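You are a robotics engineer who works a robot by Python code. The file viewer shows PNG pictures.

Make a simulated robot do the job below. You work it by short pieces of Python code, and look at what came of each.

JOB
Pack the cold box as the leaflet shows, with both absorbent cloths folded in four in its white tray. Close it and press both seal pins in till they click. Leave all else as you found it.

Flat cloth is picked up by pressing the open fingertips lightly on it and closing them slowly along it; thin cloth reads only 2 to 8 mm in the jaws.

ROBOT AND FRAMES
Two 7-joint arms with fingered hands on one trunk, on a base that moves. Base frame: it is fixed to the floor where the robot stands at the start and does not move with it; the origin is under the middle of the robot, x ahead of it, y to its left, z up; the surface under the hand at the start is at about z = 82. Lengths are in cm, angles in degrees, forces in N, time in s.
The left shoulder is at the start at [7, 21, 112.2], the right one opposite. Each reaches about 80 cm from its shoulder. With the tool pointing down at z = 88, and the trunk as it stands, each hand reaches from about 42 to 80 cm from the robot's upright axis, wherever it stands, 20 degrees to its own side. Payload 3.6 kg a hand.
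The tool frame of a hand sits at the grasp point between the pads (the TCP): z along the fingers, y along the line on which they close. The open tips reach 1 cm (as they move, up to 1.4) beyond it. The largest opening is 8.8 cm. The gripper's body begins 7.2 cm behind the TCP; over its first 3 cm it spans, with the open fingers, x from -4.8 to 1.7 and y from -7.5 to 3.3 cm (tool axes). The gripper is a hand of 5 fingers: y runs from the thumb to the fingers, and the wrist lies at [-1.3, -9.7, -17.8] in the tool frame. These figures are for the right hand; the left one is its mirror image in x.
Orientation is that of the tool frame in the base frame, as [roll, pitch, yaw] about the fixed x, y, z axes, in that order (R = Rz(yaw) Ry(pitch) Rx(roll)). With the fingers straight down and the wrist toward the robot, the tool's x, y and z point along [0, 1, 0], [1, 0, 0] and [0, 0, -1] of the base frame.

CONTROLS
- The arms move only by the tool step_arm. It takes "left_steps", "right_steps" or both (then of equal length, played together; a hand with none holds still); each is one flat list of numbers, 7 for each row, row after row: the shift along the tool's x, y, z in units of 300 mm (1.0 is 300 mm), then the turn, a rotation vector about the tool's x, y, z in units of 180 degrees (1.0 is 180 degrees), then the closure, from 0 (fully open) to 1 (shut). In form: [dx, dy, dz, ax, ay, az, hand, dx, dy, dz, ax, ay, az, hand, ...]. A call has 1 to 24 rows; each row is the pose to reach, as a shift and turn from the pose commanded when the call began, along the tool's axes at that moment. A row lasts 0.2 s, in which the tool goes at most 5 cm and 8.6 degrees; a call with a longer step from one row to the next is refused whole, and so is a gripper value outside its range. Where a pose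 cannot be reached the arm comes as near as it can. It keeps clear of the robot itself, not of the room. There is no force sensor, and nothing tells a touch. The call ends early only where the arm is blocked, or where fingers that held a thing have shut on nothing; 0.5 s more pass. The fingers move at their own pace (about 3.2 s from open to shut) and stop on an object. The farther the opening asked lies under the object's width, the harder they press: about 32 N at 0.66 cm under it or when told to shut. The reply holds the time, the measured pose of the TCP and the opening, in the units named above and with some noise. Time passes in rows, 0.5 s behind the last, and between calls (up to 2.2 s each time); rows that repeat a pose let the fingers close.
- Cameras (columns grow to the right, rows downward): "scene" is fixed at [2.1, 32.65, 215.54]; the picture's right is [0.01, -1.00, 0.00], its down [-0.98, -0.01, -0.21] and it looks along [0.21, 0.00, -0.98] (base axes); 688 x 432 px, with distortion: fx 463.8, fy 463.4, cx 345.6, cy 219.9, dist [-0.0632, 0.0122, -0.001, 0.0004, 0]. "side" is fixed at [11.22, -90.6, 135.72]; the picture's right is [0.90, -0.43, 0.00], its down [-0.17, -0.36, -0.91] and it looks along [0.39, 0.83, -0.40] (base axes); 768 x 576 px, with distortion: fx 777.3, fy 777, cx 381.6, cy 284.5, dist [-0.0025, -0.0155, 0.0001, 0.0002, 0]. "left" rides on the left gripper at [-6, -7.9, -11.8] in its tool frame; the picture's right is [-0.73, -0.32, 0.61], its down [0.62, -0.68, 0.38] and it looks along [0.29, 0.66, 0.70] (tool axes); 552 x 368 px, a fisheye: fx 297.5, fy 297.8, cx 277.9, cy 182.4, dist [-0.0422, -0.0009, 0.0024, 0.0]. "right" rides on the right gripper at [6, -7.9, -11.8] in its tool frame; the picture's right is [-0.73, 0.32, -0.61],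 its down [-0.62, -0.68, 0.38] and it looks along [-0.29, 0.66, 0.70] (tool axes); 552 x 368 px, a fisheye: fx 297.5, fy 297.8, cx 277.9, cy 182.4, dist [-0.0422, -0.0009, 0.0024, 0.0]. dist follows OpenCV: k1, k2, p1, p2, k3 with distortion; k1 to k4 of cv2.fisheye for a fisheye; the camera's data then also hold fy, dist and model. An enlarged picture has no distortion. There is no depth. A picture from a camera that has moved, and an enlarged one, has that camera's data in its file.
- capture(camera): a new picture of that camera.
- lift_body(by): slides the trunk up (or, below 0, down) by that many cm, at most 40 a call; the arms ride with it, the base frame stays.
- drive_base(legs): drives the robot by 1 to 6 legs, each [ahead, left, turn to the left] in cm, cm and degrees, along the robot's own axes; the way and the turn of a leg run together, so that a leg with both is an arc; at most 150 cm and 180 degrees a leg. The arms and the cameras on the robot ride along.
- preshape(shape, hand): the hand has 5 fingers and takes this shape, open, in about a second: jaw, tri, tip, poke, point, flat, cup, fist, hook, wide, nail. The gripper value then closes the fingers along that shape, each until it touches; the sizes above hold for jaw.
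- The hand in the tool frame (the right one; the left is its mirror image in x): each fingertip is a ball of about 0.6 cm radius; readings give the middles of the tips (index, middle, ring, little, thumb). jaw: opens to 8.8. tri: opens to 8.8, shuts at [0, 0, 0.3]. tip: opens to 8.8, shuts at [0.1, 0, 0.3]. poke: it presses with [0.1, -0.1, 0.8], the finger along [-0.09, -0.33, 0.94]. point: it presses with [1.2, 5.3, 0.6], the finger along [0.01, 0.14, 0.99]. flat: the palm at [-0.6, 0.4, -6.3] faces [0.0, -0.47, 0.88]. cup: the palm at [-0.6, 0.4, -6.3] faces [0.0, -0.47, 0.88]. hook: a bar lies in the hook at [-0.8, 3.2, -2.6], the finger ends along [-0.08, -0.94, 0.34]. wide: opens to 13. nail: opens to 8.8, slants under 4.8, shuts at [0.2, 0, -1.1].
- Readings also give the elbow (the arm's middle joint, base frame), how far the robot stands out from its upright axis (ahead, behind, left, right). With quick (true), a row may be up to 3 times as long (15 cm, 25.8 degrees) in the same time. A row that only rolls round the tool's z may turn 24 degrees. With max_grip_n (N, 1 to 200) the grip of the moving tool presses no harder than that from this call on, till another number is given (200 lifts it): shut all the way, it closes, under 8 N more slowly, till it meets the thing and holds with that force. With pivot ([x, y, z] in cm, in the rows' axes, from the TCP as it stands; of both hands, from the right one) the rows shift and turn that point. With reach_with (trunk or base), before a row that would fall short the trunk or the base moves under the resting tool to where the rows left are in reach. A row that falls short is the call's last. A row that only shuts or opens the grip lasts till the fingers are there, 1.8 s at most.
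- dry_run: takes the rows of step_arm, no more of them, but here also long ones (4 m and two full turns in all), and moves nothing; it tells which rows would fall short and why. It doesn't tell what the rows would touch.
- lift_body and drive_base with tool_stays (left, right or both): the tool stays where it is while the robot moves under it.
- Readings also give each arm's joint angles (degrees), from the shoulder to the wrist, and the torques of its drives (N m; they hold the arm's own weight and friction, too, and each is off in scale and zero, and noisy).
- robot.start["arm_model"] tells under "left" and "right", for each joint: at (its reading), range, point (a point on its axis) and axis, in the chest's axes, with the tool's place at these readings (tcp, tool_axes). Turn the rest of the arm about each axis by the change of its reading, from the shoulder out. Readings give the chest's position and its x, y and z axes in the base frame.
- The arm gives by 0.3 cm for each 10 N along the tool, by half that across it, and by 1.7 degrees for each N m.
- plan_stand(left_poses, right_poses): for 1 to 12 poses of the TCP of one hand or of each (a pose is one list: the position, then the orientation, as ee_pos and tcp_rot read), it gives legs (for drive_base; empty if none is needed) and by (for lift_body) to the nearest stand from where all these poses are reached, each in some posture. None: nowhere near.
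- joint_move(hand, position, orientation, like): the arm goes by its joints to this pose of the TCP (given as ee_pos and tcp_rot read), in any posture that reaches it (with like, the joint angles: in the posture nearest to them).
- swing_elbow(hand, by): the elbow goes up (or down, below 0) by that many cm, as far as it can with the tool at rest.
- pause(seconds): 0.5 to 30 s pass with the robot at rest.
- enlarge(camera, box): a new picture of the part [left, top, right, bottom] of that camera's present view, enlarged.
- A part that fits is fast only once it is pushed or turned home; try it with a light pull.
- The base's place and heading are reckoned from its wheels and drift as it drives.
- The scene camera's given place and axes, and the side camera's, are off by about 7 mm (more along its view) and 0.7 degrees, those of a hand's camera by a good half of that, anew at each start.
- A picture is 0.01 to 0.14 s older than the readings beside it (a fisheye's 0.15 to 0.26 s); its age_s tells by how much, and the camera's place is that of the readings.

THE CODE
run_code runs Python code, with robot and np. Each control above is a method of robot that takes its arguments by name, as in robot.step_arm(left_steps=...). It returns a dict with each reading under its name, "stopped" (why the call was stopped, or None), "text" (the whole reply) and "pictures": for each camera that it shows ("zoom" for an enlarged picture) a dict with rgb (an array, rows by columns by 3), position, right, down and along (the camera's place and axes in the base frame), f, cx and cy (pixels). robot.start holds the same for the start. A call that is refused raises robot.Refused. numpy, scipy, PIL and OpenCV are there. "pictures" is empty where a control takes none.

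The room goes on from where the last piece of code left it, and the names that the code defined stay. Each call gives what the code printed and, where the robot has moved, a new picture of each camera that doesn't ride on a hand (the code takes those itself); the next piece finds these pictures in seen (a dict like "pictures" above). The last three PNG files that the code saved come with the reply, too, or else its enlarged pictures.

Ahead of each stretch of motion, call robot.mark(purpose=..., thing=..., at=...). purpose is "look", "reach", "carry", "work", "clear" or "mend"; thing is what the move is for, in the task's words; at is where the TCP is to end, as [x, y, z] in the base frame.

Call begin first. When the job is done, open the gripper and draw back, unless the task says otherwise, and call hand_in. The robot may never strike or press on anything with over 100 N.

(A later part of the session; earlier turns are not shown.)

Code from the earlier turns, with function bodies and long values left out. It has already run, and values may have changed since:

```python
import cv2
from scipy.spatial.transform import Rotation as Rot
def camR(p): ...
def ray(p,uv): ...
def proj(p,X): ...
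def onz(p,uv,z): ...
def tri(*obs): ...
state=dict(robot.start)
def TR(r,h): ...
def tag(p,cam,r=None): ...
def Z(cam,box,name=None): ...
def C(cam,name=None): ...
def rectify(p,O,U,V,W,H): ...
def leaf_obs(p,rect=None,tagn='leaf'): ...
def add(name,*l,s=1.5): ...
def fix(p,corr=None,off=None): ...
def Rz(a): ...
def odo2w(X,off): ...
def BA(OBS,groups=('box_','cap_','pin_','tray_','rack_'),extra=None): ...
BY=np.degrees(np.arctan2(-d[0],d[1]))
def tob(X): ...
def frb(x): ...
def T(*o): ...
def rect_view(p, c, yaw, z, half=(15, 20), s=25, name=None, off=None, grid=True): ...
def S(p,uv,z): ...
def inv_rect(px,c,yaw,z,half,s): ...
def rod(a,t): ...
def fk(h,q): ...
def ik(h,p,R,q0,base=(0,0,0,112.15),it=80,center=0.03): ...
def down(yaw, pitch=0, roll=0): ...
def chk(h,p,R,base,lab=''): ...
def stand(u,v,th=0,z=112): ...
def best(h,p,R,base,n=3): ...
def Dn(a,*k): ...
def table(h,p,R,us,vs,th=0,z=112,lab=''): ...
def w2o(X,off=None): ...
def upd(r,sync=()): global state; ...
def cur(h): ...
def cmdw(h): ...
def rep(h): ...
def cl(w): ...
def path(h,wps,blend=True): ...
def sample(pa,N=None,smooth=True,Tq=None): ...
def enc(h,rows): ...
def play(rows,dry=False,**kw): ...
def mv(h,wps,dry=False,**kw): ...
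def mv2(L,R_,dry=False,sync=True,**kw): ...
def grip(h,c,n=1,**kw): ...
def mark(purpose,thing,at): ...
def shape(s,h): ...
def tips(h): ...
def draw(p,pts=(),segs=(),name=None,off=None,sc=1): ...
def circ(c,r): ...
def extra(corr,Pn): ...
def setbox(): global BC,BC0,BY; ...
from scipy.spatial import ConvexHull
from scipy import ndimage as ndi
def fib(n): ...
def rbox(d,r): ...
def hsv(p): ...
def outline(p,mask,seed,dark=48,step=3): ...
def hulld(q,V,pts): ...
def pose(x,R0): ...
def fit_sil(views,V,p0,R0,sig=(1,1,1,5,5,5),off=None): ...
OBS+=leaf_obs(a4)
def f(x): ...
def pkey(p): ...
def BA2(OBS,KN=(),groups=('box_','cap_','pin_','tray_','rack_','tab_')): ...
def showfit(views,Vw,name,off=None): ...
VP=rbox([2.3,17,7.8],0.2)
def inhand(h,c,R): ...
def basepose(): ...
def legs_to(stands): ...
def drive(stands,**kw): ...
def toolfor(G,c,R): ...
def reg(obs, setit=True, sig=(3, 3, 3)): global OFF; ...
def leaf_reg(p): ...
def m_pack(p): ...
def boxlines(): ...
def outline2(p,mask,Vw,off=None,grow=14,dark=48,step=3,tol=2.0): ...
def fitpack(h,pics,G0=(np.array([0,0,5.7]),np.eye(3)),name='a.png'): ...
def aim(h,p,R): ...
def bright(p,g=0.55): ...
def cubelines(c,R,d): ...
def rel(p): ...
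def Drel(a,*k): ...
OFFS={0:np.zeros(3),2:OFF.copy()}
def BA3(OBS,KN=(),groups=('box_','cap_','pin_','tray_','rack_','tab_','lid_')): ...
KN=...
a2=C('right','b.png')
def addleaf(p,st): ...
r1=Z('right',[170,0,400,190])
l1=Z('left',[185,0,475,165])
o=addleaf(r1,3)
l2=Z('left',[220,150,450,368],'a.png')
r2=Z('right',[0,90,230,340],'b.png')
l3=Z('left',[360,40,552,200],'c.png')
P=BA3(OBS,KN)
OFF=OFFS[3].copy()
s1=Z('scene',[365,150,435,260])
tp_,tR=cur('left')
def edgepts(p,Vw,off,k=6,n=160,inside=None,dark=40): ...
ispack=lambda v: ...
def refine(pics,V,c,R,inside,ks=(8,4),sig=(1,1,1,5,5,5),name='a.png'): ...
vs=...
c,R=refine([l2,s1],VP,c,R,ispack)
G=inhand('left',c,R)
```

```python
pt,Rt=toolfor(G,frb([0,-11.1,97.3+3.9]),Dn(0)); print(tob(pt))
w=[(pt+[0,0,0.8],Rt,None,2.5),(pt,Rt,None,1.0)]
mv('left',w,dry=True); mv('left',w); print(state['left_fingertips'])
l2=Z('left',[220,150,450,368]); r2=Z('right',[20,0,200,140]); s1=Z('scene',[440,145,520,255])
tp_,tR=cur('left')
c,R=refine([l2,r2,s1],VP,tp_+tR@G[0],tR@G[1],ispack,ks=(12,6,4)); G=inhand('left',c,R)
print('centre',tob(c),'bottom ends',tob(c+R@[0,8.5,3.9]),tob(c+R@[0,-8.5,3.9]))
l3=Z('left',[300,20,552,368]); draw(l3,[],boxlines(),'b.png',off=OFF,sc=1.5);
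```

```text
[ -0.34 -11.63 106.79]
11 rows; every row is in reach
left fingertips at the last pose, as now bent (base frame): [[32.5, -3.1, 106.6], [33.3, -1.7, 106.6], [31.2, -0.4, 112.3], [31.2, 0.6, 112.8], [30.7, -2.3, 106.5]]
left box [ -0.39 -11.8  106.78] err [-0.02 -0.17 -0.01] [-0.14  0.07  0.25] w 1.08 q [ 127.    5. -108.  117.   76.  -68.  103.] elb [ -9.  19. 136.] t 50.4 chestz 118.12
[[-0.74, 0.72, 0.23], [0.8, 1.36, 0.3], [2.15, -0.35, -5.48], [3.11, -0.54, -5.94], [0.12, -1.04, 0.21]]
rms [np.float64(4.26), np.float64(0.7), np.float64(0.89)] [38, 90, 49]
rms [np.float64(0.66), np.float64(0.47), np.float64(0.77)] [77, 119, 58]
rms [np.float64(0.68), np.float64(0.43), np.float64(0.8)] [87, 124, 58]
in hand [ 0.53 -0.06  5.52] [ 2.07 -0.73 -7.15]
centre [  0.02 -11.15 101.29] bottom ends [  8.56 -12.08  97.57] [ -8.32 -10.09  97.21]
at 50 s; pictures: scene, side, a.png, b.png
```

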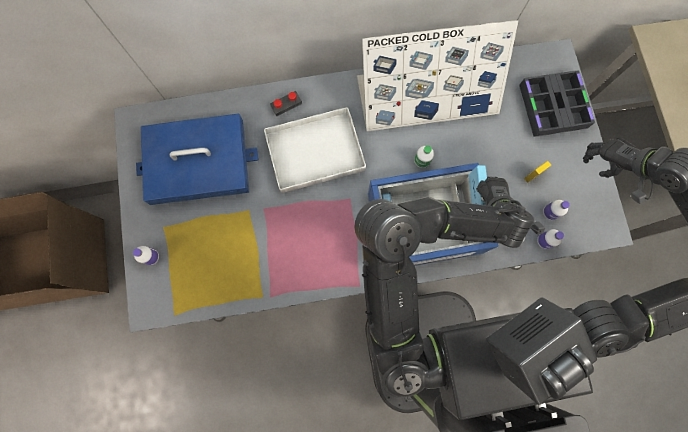

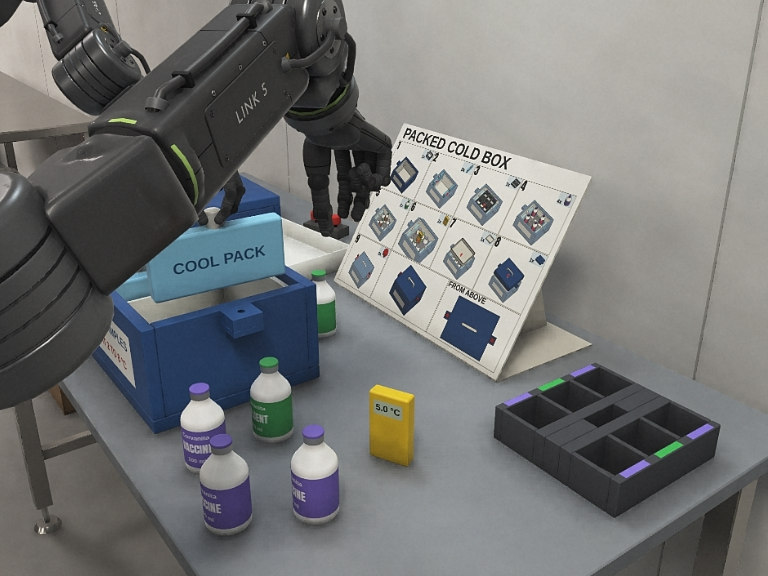

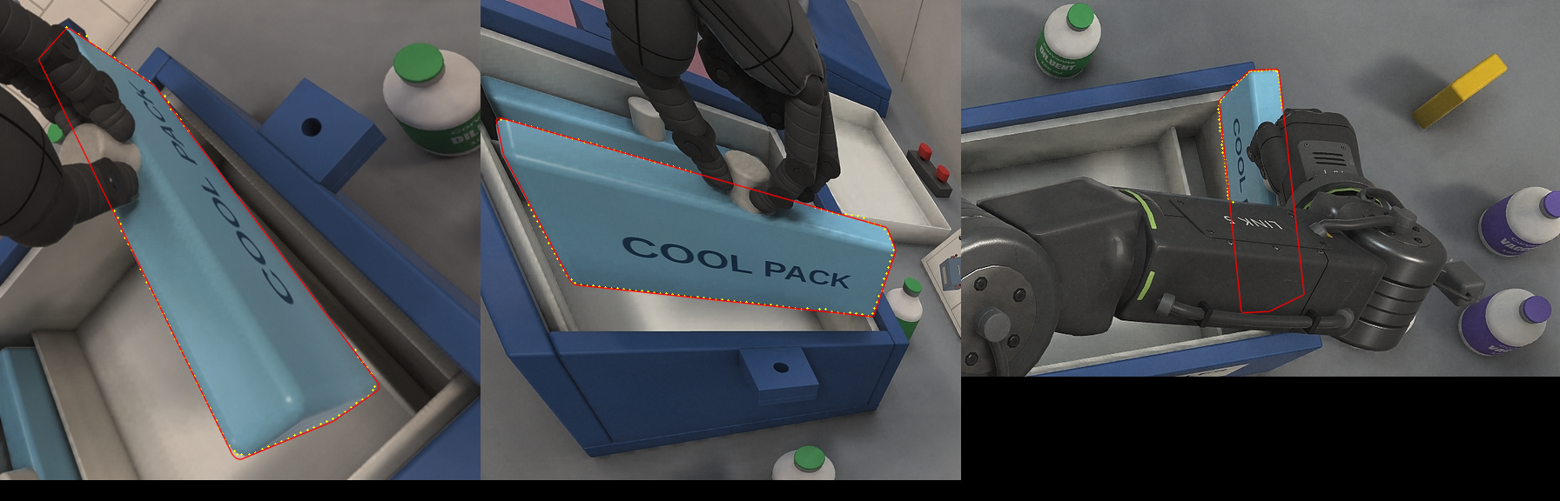

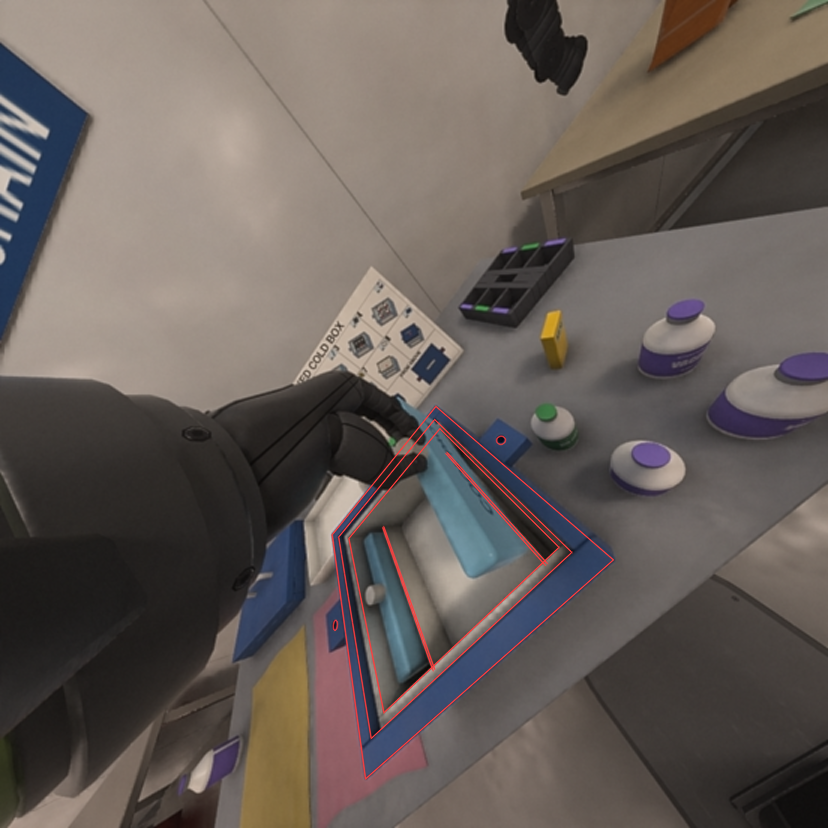

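```python
def meas_pack(h,pics,G,ks=(10,5,4)):
    tp_,tR=cur(h); c,R=refine(pics,VP,tp_+tR@G[0],tR@G[1],ispack,ks=ks); G=inhand(h,c,R)
    print('centre',tob(c),'bottom ends',tob(c+R@[0,8.5,3.9]),tob(c+R@[0,-8.5,3.9])); return G
pt,Rt=aim('left',*toolfor(G,frb([0,-11.0,95.2+3.9]),Dn(0)))
mv('left',[(pt,Rt,None,0.6,4)]); print(state['left_fingertips'])
l2=Z('left',[220,150,450,368]); r2=Z('right',[20,0,200,140]); s1=Z('scene',[440,145,520,255])
G=meas_pack('left',[l2,r2,s1],G)
```

```text
left box [ -0.13 -11.54 104.64] err [ 0.05 -0.11  0.02] [ 0.01 -0.11  0.07] w 1.04 q [ 125.    3. -111.  116.   75.  -70.  110.] elb [ -8.  17. 135.] t 52.0 chestz 118.24
[[-0.63, 0.76, 0.19], [0.92, 1.27, 0.18], [2.15, -0.35, -5.48], [3.11, -0.54, -5.94], [-0.25, -1.16, 0.22]]
rms [np.float64(4.02), np.float64(1.7), np.float64(4.92)] [24, 73, 28]
rms [np.float64(2.87), np.float64(1.95), np.float64(3.04)] [28, 90, 27]
rms [np.float64(2.79), np.float64(1.92), np.float64(2.21)] [32, 93, 28]
in hand [ 1.1  -0.12  6.53] [-1.15  1.44 -8.29]
centre [  0.16 -10.35  98.13] bottom ends [  8.88 -10.07  94.77] [ -8.09 -10.35  93.71]
at 52 s; pictures: scene, side, a.png
```

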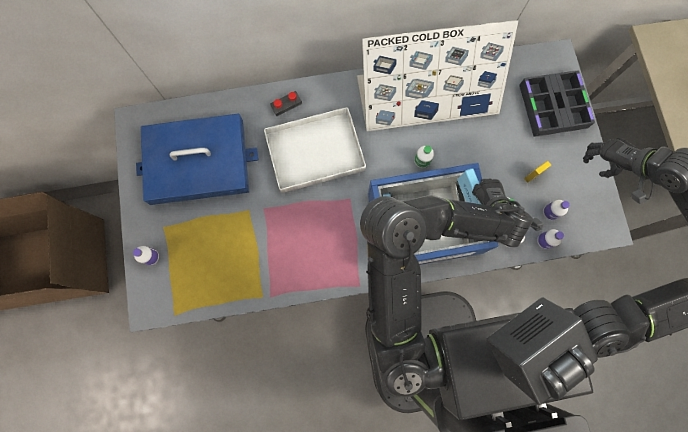

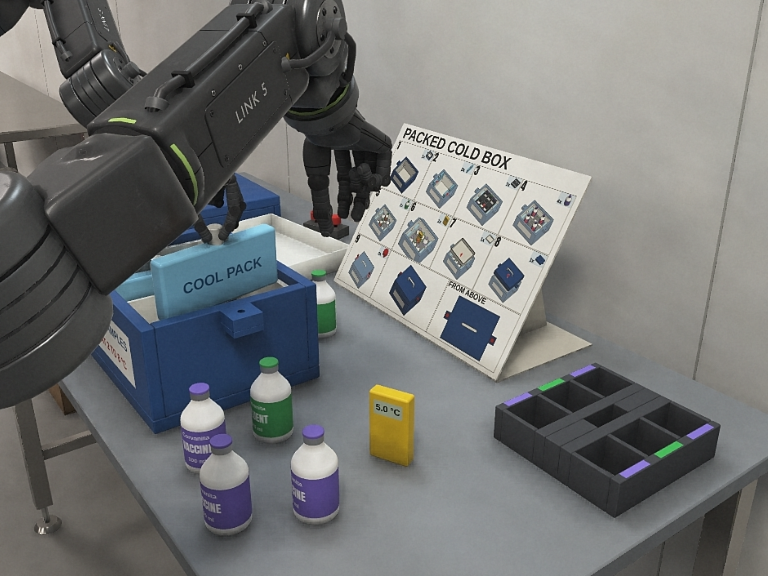

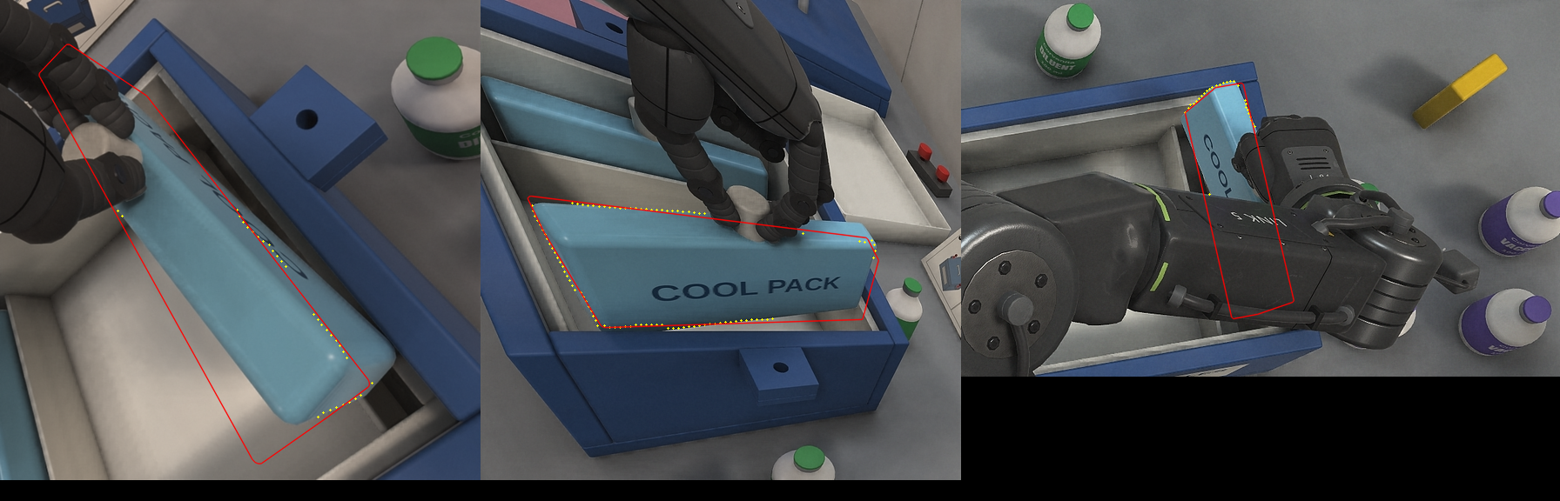

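```python
k=1/0.8686
tp_,tR=cur('left')
vs=[(l2,np.array([(120,213),(180,295),(240,378),(278,420),(293,424),(330,412),(385,378),(395,358),(385,337),(330,285),(240,200),(150,118)],float)*k),
    (r2,(np.array([(533,203),(565,262),(600,322),(700,325),(850,312),(866,290),(876,245),(864,224),(650,210),(560,203)],float)*k-[552,0]))]
c,R=fit_sil(vs,VP,tp_+tR@[0.4,0,5.5],tR@Rz(-18),sig=(.5,.5,.3,5,5,10),off=OFF); G=inhand('left',c,R)
G=meas_pack('left',[l2,r2,s1],G,ks=(5,4))
```

```text
rms [np.float64(0.92), np.float64(1.96)] [12, 10]
in hand [0.59 0.02 5.59] [  1.34   0.1  -16.71]
rms [np.float64(0.47), np.float64(0.94), np.float64(0.32)] [64, 124, 37]
rms [np.float64(0.46), np.float64(0.96), np.float64(0.61)] [63, 126, 36]
in hand [ 0.59 -0.03  5.49] [  1.24   1.43 -17.04]
centre [  0.13 -10.88  99.17] bottom ends [ 8.58 -9.3  95.48] [ -8.17 -12.17  95.07]
at 52 s; pictures: a.png
```

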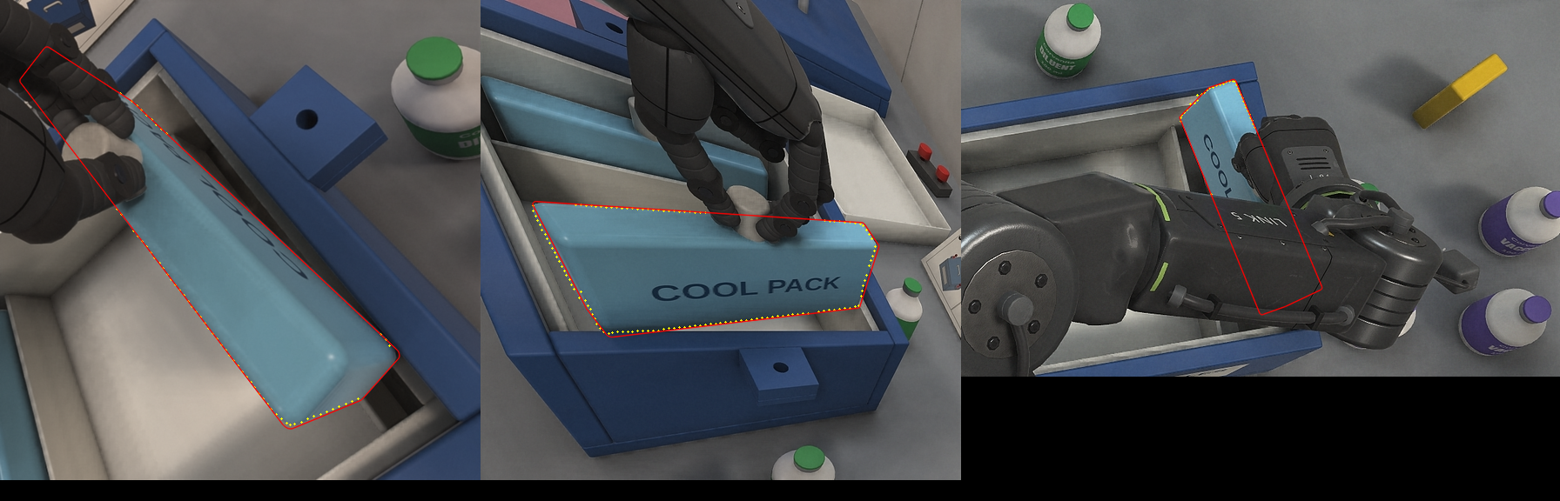

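```python
pc,Rc=cmdw('left')
p1=pc+Rz(BY)@[-0.1,2.0,0]; R1=Rz(-3)@Rc
mv('left',[(p1,R1,None,1.0),(p1+[0,0,-4.8],R1,None,1.2)],max_grip_n=18); print(state['left_fingertips'])
l2=Z('left',[220,150,450,368]); r2=Z('right',[20,0,200,140]); s1=Z('scene',[430,145,510,255])
G=meas_pack('left',[l2,r2,s1],G,ks=(16,8,4))
```

```text
left box [-0.28 -9.53 99.88] err [ 0.01 -0.11  0.06] [0.01 0.09 0.27] w 1.01 q [ 121.    5. -116.  121.   65.  -67.  114.] elb [ -7.  18. 133.] t 54.0 chestz 118.13
[[-0.86, 0.66, 0.23], [0.92, 1.27, 0.18], [2.15, -0.35, -5.48], [3.11, -0.54, -5.94], [-0.06, -1.07, 0.17]]
rms [np.float64(0.47), np.float64(0.78), np.float64(0.54)] [54, 93, 31]
rms [np.float64(0.98), np.float64(1.55), np.float64(1.03)] [56, 113, 32]
rms [np.float64(1.19), np.float64(1.68), np.float64(1.49)] [66, 116, 34]
in hand [0.65 0.03 5.11] [  0.23   5.48 -14.02]
centre [ 0.06 -8.84 94.78] bottom ends [ 8.68 -7.86 91.3 ] [-8.27 -9.   90.52]
at 54 s; pictures: scene, side, a.png
```

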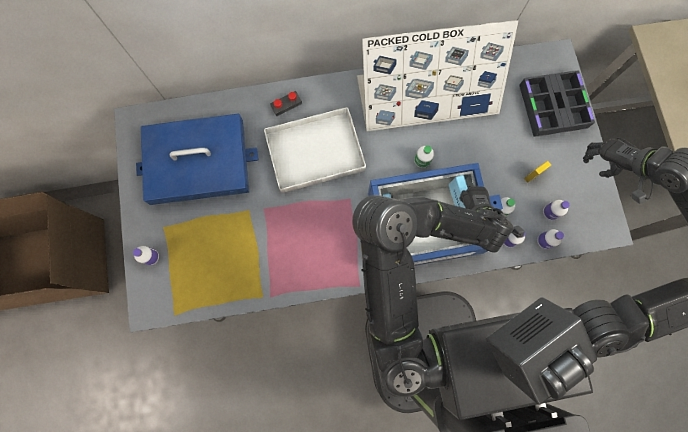

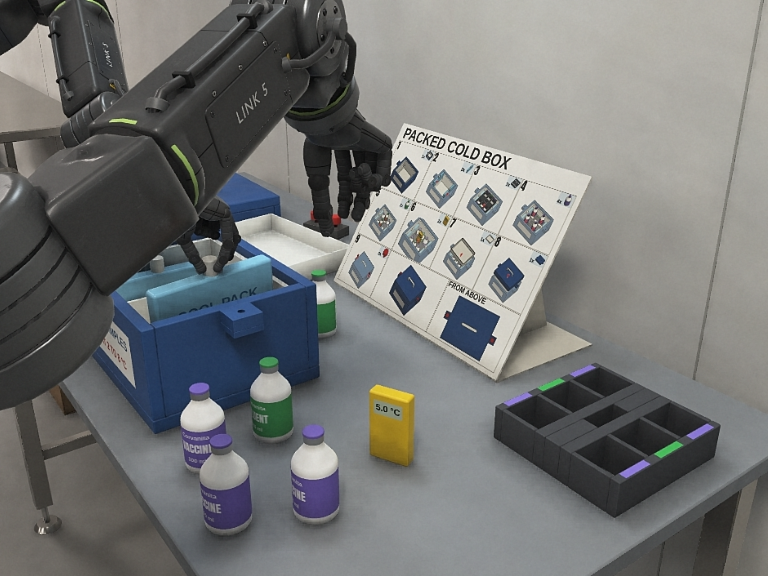

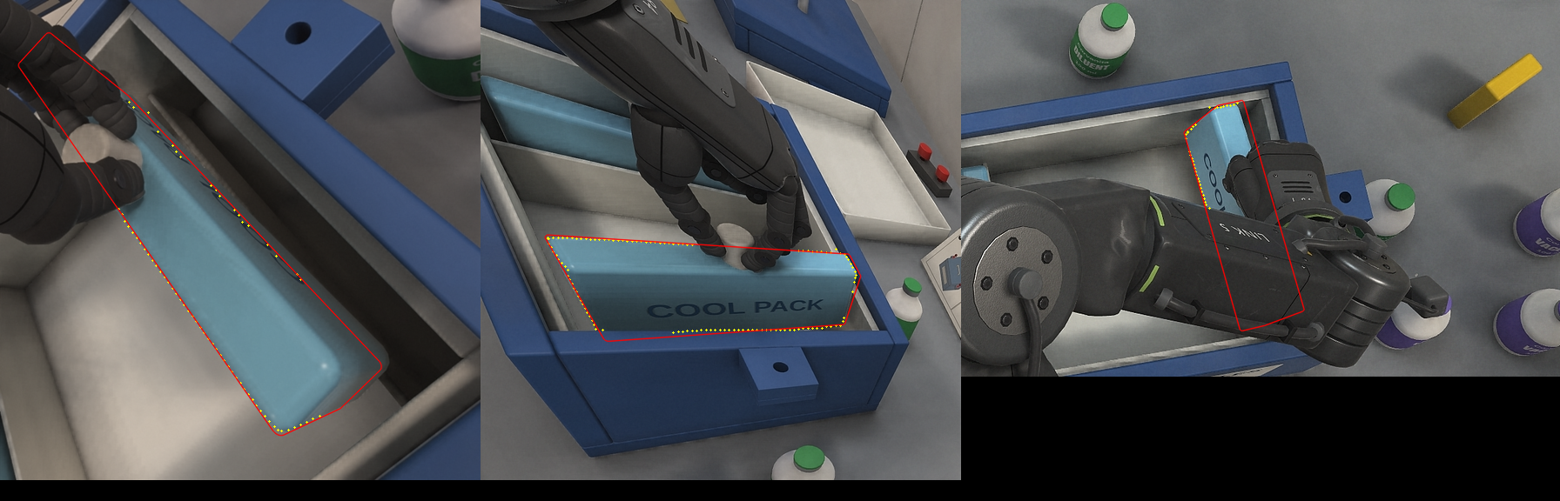

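```python
pt,Rt=aim('left',frb([-0.05,-11.8,99.6]),Dn(0))
mv('left',[(pt,Rt,None,0.45,5)]); print(state['left_fingertips'])
l2=Z('left',[220,150,450,368]); r2=Z('right',[20,0,200,140]); s1=Z('scene',[430,145,510,255]); d1=Z('side',[100,220,320,360])
G1=(np.array([0.45,0,5.5]),Rz(-2))
tp_,tR=cur('left'); L=cubelines(tp_+tR@G1[0],tR@G1[1],[2.3,17,7.8])
draw(bright(l2),[],L[:1],'a.png',off=OFF,sc=1.4);draw(bright(r2),[],L[:1],'b.png',off=OFF,sc=1.4);draw(bright(s1),[],L,'c.png',off=OFF,sc=1.4);
```

```text
left box [ -0.04 -11.79  99.55] err [ 0.02 -0.1   0.01] [-0.17 -0.04 -0.04] w 1.08 q [ 119.   -1. -114.  114.   72.  -72.  119.] elb [ -6.  15. 132.] t 56.0 chestz 118.13
[[-0.8, 0.75, 0.18], [0.87, 1.43, 0.31], [2.15, -0.35, -5.48], [3.11, -0.54, -5.94], [0.37, -1.19, 0.18]]
at 56 s; pictures: scene, side, a.png, b.png, c.png
```

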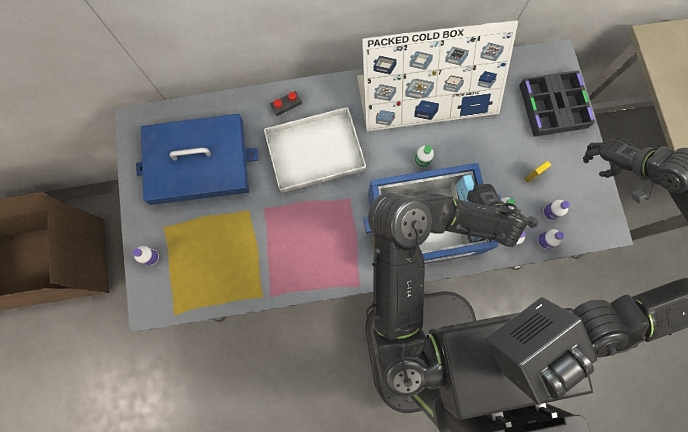

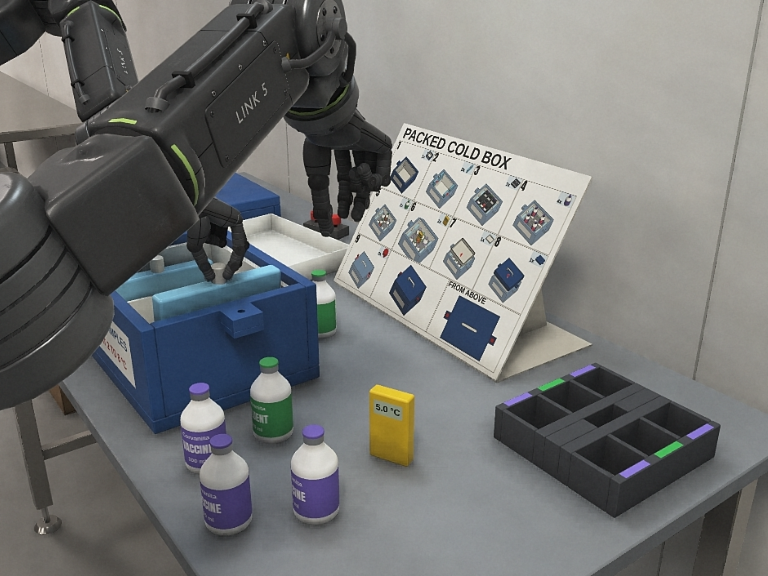

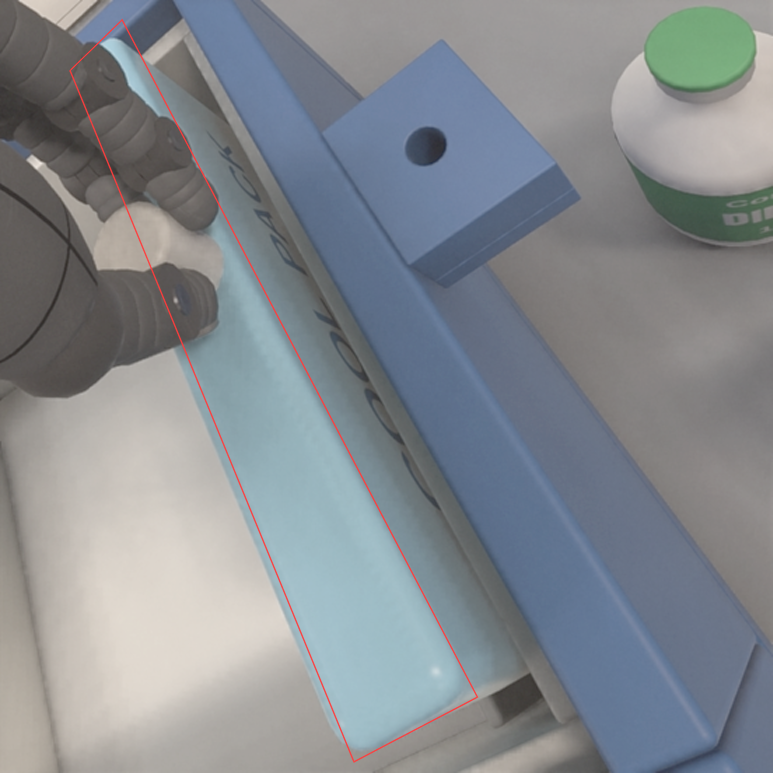

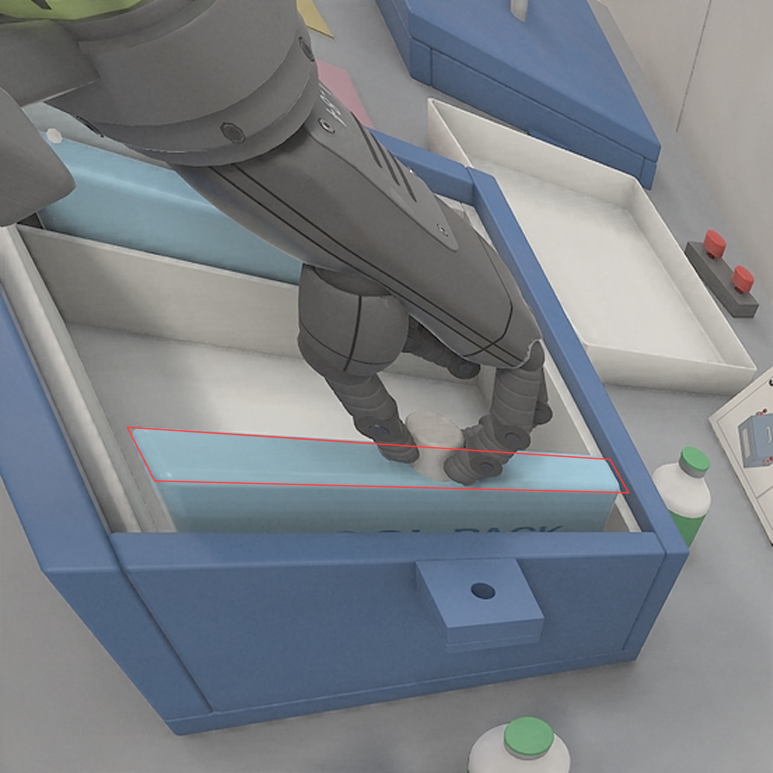

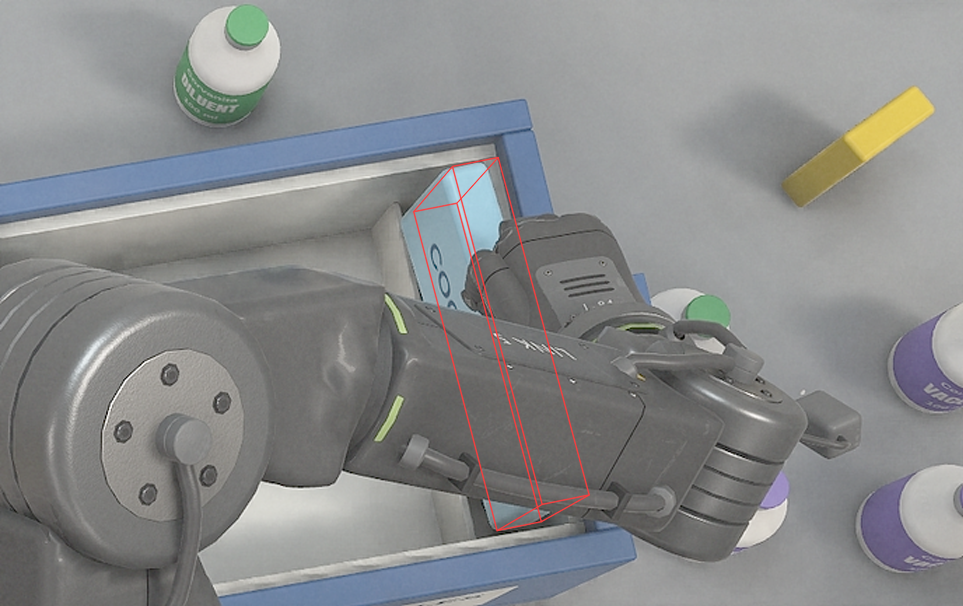

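```python
pt,Rt=aim('left',frb([-0.1,-12.1,99.1]),Dn(-4))
mv('left',[(pt,Rt,None,0.3,2)]); print(state['left_fingertips'])
l2=Z('left',[220,150,450,368]); r2=Z('right',[20,0,200,140]); s1=Z('scene',[440,160,500,255])
tp_,tR=cur('left'); L=cubelines(frb([0,-11.4,tp_[2]-5.5]),Dn(0),[2.3,17,7.8])
draw(bright(l2),[],L[:1],'a.png',off=OFF,sc=1.4);draw(bright(s1),[],L+[frb([[9.3,-9.65,89.7],[-9.3,-9.65,89.7]])],'c.png',off=OFF,sc=2);
```

```text
left box [ -0.1  -12.14  99.15] err [ 0.02 -0.14  0.06] [ 0.13 -0.01 -0.05] w 1.12 q [ 118.   -1. -114.  114.   70.  -70.  116.] elb [ -6.  15. 132.] t 57.0 chestz 118.13
[[-0.8, 0.75, 0.18], [0.87, 1.43, 0.31], [2.15, -0.35, -5.48], [3.11, -0.54, -5.94], [0.16, -1.22, 0.2]]
at 57 s; pictures: scene, side, a.png, c.png
```

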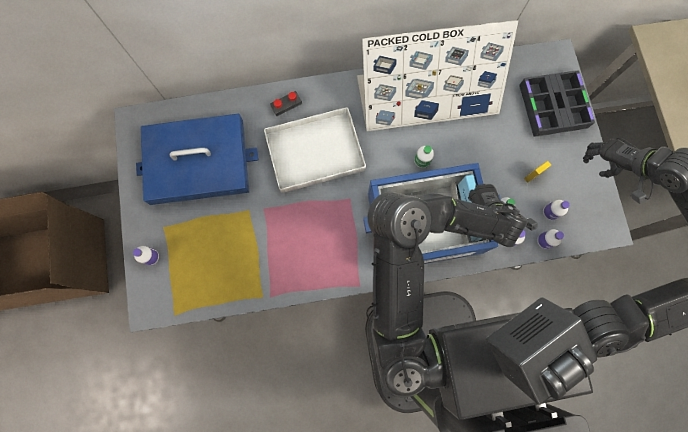

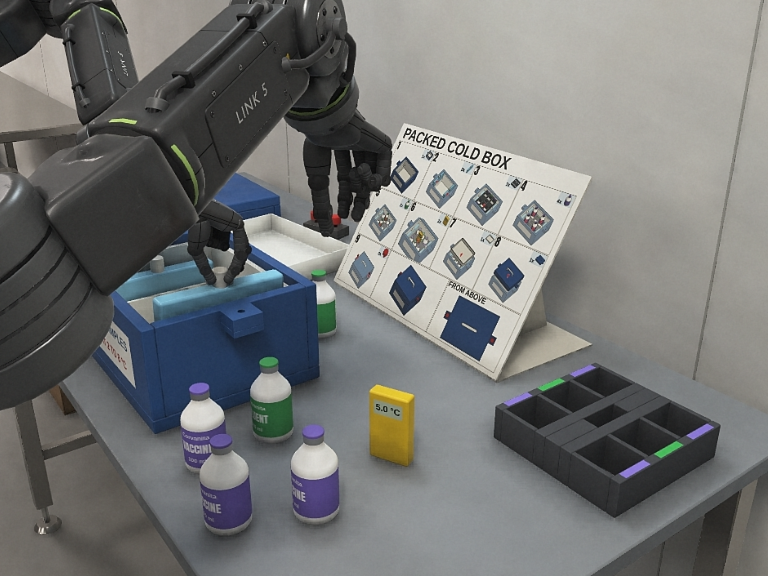

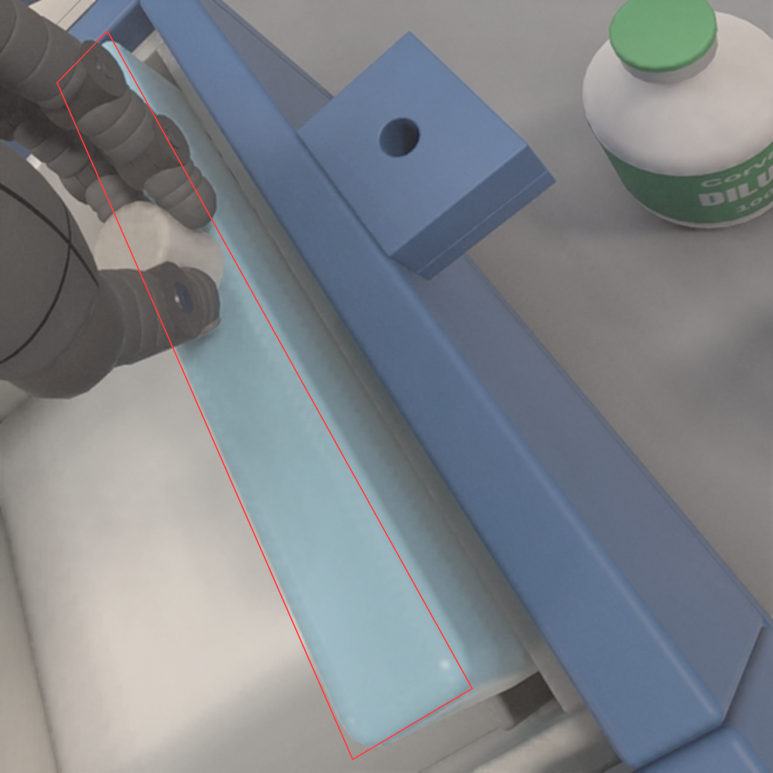

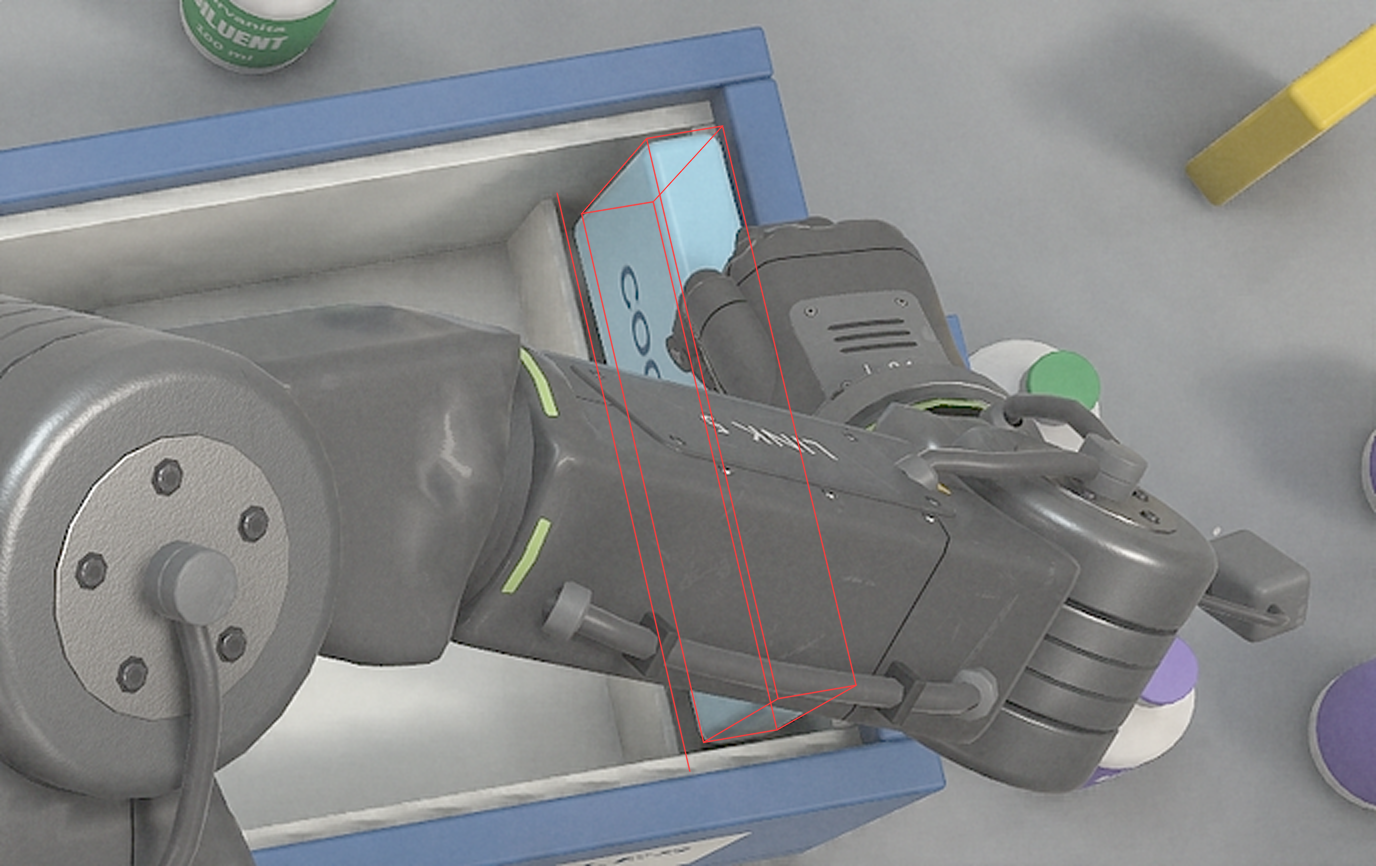

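```python
pc,Rc=cmdw('left')
p2,R2=aim('left',frb([-0.1,-11.35,95.8]),Dn(6)); p3,R3=aim('left',frb([-0.1,-11.2,93.5]),Dn(8))
mv('left',[(pc+[0,0,-1.7],None,None,0.6),(p2,R2,None,0.6),(p3,R3,None,0.7)]); print(state['left_fingertips'],state['left_joint torques'])
l2=Z('left',[200,120,450,368]); s1=Z('scene',[430,160,500,255]); r2=Z('right',[20,0,200,140])
L=cubelines(frb([0,-11.1,87.9]),Dn(0),[2.3,17,7.8])
draw(bright(l2),[],L[:1],'a.png',off=OFF,sc=1.2);draw(bright(s1),[],L[:1],'c.png',off=OFF,sc=1.4);draw(bright(r2),[],L[:1],'b.png',off=OFF,sc=1.2);
```

```text
STOPPED: stopped in row 8 (left hand): the arm was blocked; the commanded pose is now the measured one
time_s: 58.9
left_ee_pos: [32.23, -2.52, 98.15]
left_tcp_rot: [179.3, 0.1, 102.2]
left_width: 1.22
left_shape: tri
left_fingertips: [[-0.67, 0.61, 0.16], [0.64, 1.44, 0.34], [2.15, -0.35, -5.48], [3.11, -0.54, -5.94], [0.15, -1.18, 0.16]]
left_joint angles: [113.4, -1.2, -112.7, 112.5, 68.0, -76.5, 120.8]
left_joint torques: [9.29, 1.54, 2.79, -0.63, 0.01, -0.37, 0.0]
left_elbow: [21.2, 22.81, 129.4]
right_ee_pos: [38.32, -26.51, 113.01]
right_tcp_rot: [179.8, 0.2, 130.6]
right_width: 3.38
right_shape: tri
right_fingertips: [[0.76, 2.38, 0.32], [-0.83, 2.16, 0.32], [-2.1, -0.58, -4.75], [-2.98, -0.71, -5.19], [0.08, -2.38, 0.25]]
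right_joint angles: [144.0, 87.2, -120.7, 117.5, 101.8, -72.2, 1.8]
right_joint torques: [6.11, -7.41, 6.93, -0.6, -0.07, 0.31, -0.04]
right_elbow: [9.4, -49.9, 120.6]
left joints allow a turn about the tool's z of: [70.0, -40.0]
trunk travel left (down, up): [-71.8, 22.2]
robot x, y, heading: [-9.95, -1.61, 10.5]
stands out: [48.0, 27.0, 27.0, 58.0]
chest position: [-10.2, -1.35, 118.25]
chest axes: [[0.9828, 0.1845, -0.0017], [-0.1845, 0.9828, 0.0017], [0.0019, -0.0014, 1.0]]
stopped in row 8 (left hand): the arm was blocked; the commanded pose is now the measured one
left box [  0.01 -11.98  98.15] err [0. 0. 0.] [0. 0. 0.] w 1.22 q [ 113.   -1. -113.  112.   68.  -76.  121.] elb [ -5.  15. 129.] t 58.9 chestz 118.25
[[-0.67, 0.61, 0.16], [0.64, 1.44, 0.34], [2.15, -0.35, -5.48], [3.11, -0.54, -5.94], [0.15, -1.18, 0.16]] [9.29, 1.54, 2.79, -0.63, 0.01, -0.37, 0.0]
at 59 s; pictures: scene, side, a.png, c.png, b.png
```

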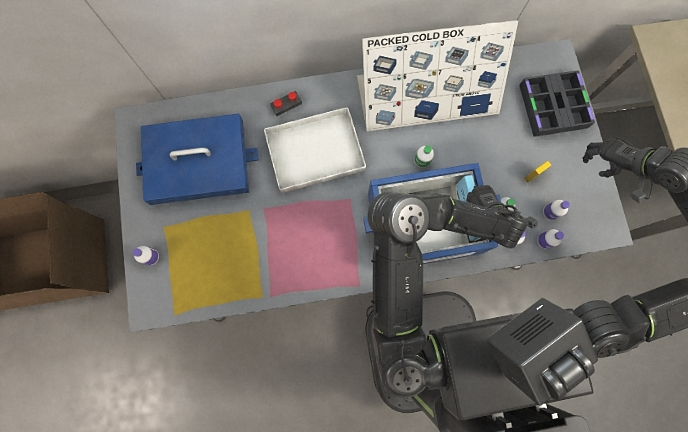

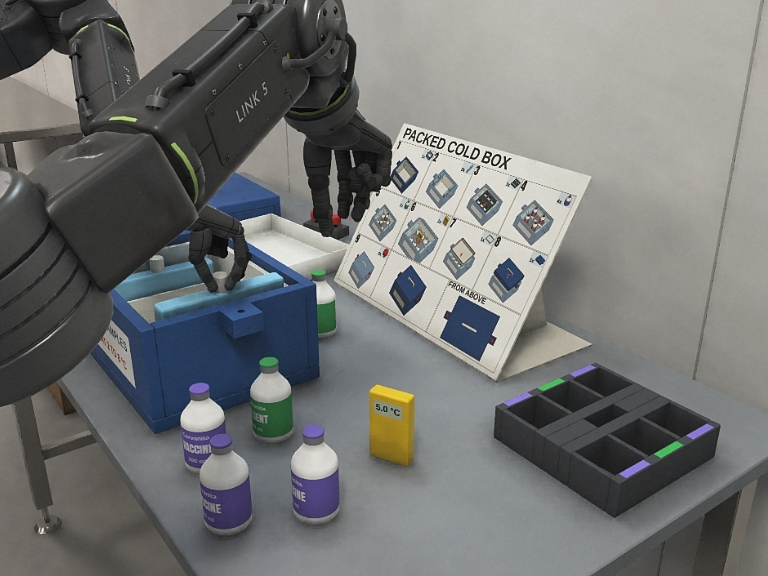

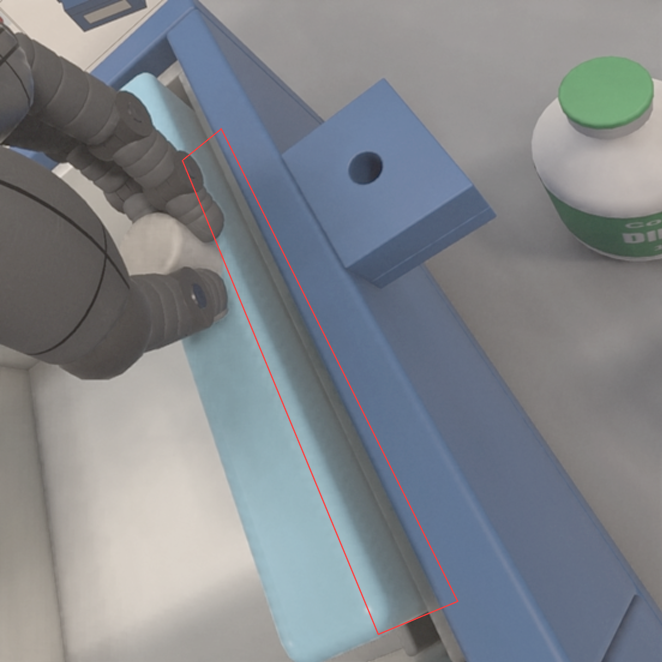

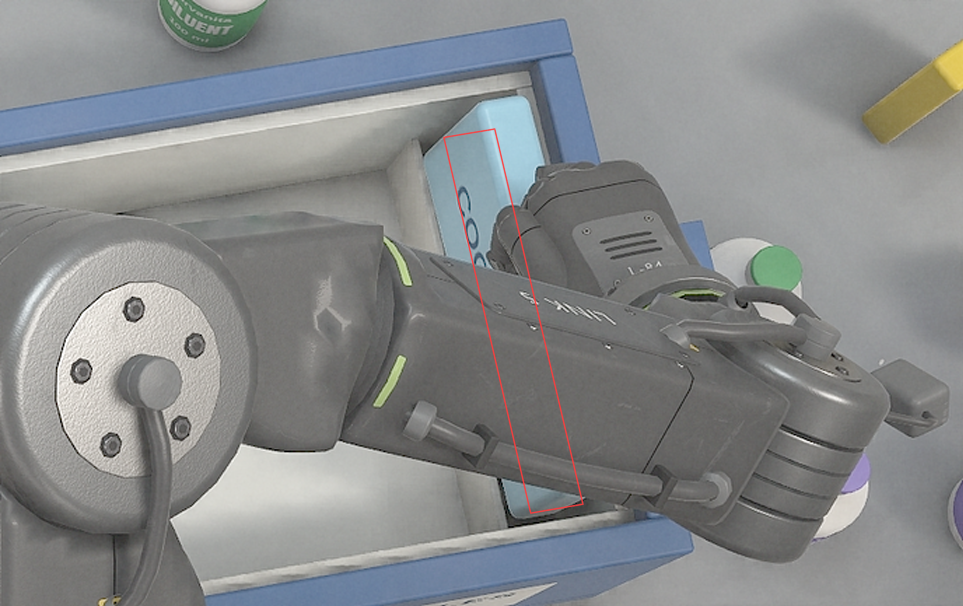

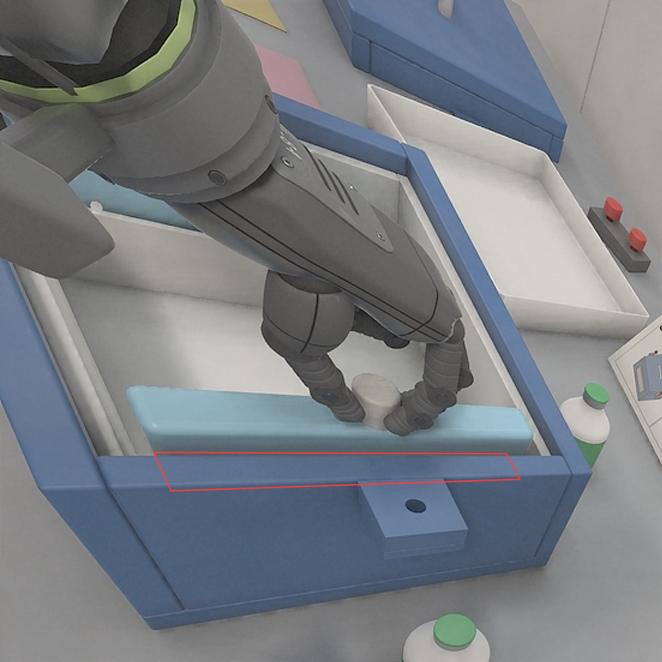

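```python
tp_,tR=cur('left')
vs=[(l2,np.array([(186,345),(230,470),(280,640),(140,73),(155,80)],float)/1.2),
    (r2,np.array([(127,390),(140,387),(300,397),(500,407),(522,412),(140,425),(152,450)],float)/1.2),
    (s1,np.array([(424,157),(440,135),(480,102),(500,97),(522,97),(531,110),(543,155),(432,200),(445,250),(505,495),(510,515),(525,520),(570,508)],float)/1.4)]
c,R=fit_sil(vs,VP,tp_+tR@[0.5,0,5.3],tR,sig=(.5,.5,.5,5,5,10),off=OFF); G=inhand('left',c,R); showfit(vs,VP@R.T+c,'a.png',off=OFF)
print('centre',tob(c),'bottom ends',tob(c+R@[0,8.5,3.9]),tob(c+R@[0,-8.5,3.9]),'top ends',tob(c+R@[0,8.5,-3.9]),tob(c+R@[0,-8.5,-3.9]))
s2=Z('scene',[440,160,500,255]); print(tob(S(r2,(415/1.2,506/1.2),96.13)) , tob(onz(fix(r2,off=OFF),(415/1.2,506/1.2),96.13)),tob(onz(fix(l2,off=OFF),(365/1.2,168/1.2),96.13)))
```

```text
rms [np.float64(0.91), np.float64(0.69), np.float64(0.75)] [5, 7, 13]
in hand [ 0.89 -0.01  5.17] [0.29 4.22 0.55]
centre [  0.04 -11.1   92.98] bottom ends [  8.56 -10.69  89.15] [ -8.44 -10.94  89.03] top ends [  8.51 -11.25  96.93] [ -8.48 -11.51  96.81]
[  0.89 -16.68  96.13] [  0.02 -16.89  96.13] [  0.13 -16.81  96.13]
at 59 s; pictures: a.png
```

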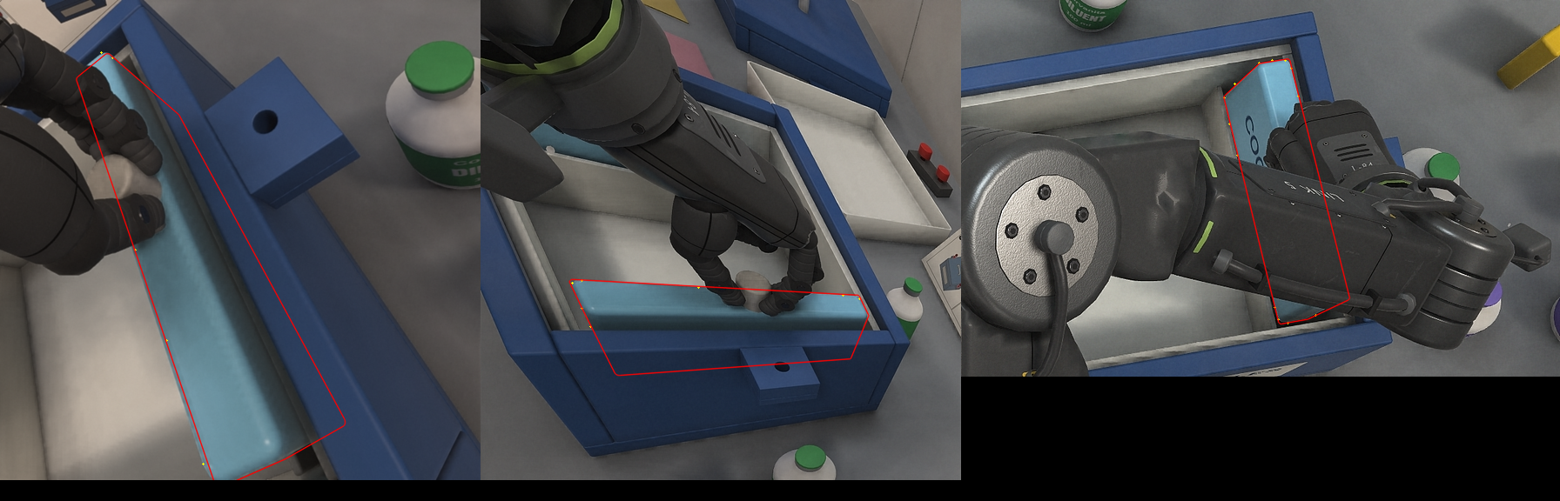

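```python
mark('mend','cool pack',frb([0,-11.2,93.4]))
Rpk=Rz(BY)@Rot.from_euler('x',-1.5,degrees=True).as_matrix()@down(-1.0)
cpk=frb([0,-11.3,89.5+3.9]); print(tob(cpk+Rpk@[0,8.5,3.9]),tob(cpk+Rpk@[0,-8.5,3.9]),tob(cpk+Rpk@[0,0,-3.9]))
pt,Rt=toolfor(G,cpk,Rpk); print(tob(pt))
pc,Rc=cmdw('left')
mv('left',[(pc+[0,0,0.4],None,None,0.4,1),(pt,Rt,None,0.3,2),(pt+[0,0,-1.0],Rt,None,0.4)]); print(state['left_fingertips'],state['left_joint torques'])
s1=Z('scene',[440,160,500,255]); l2=Z('left',[200,120,450,368]);
tp_,tR=cur('left'); L=cubelines(tp_+tR@G[0],tR@G[1],[2.3,17,7.8])
draw(bright(l2),[],L[:1],'a.png',off=OFF,sc=1.2);draw(bright(s1),[],L[:1],'c.png',off=OFF,sc=2);
```

```text
[  8.5  -11.55  89.51] [ -8.5  -11.25  89.5 ] [  0.  -11.2  97.3]
[ -0.02 -11.67  98.63]
left box [  0.04 -11.68  97.39] err [ 0.06 -0.   -0.24] [-0.2   0.15 -0.17] w 0.94 q [ 115.    2. -116.  117.   63.  -69.  125.] elb [ -5.  17. 130.] t 60.8 chestz 118.13
[[-0.69, 0.31, 0.03], [0.87, 1.63, 0.55], [2.15, -0.35, -5.48], [3.11, -0.54, -5.94], [0.14, -1.03, 0.06]] [11.47, 1.88, 6.07, -1.47, -0.77, -0.29, 0.09]
at 61 s; pictures: scene, side, a.png, c.png
```

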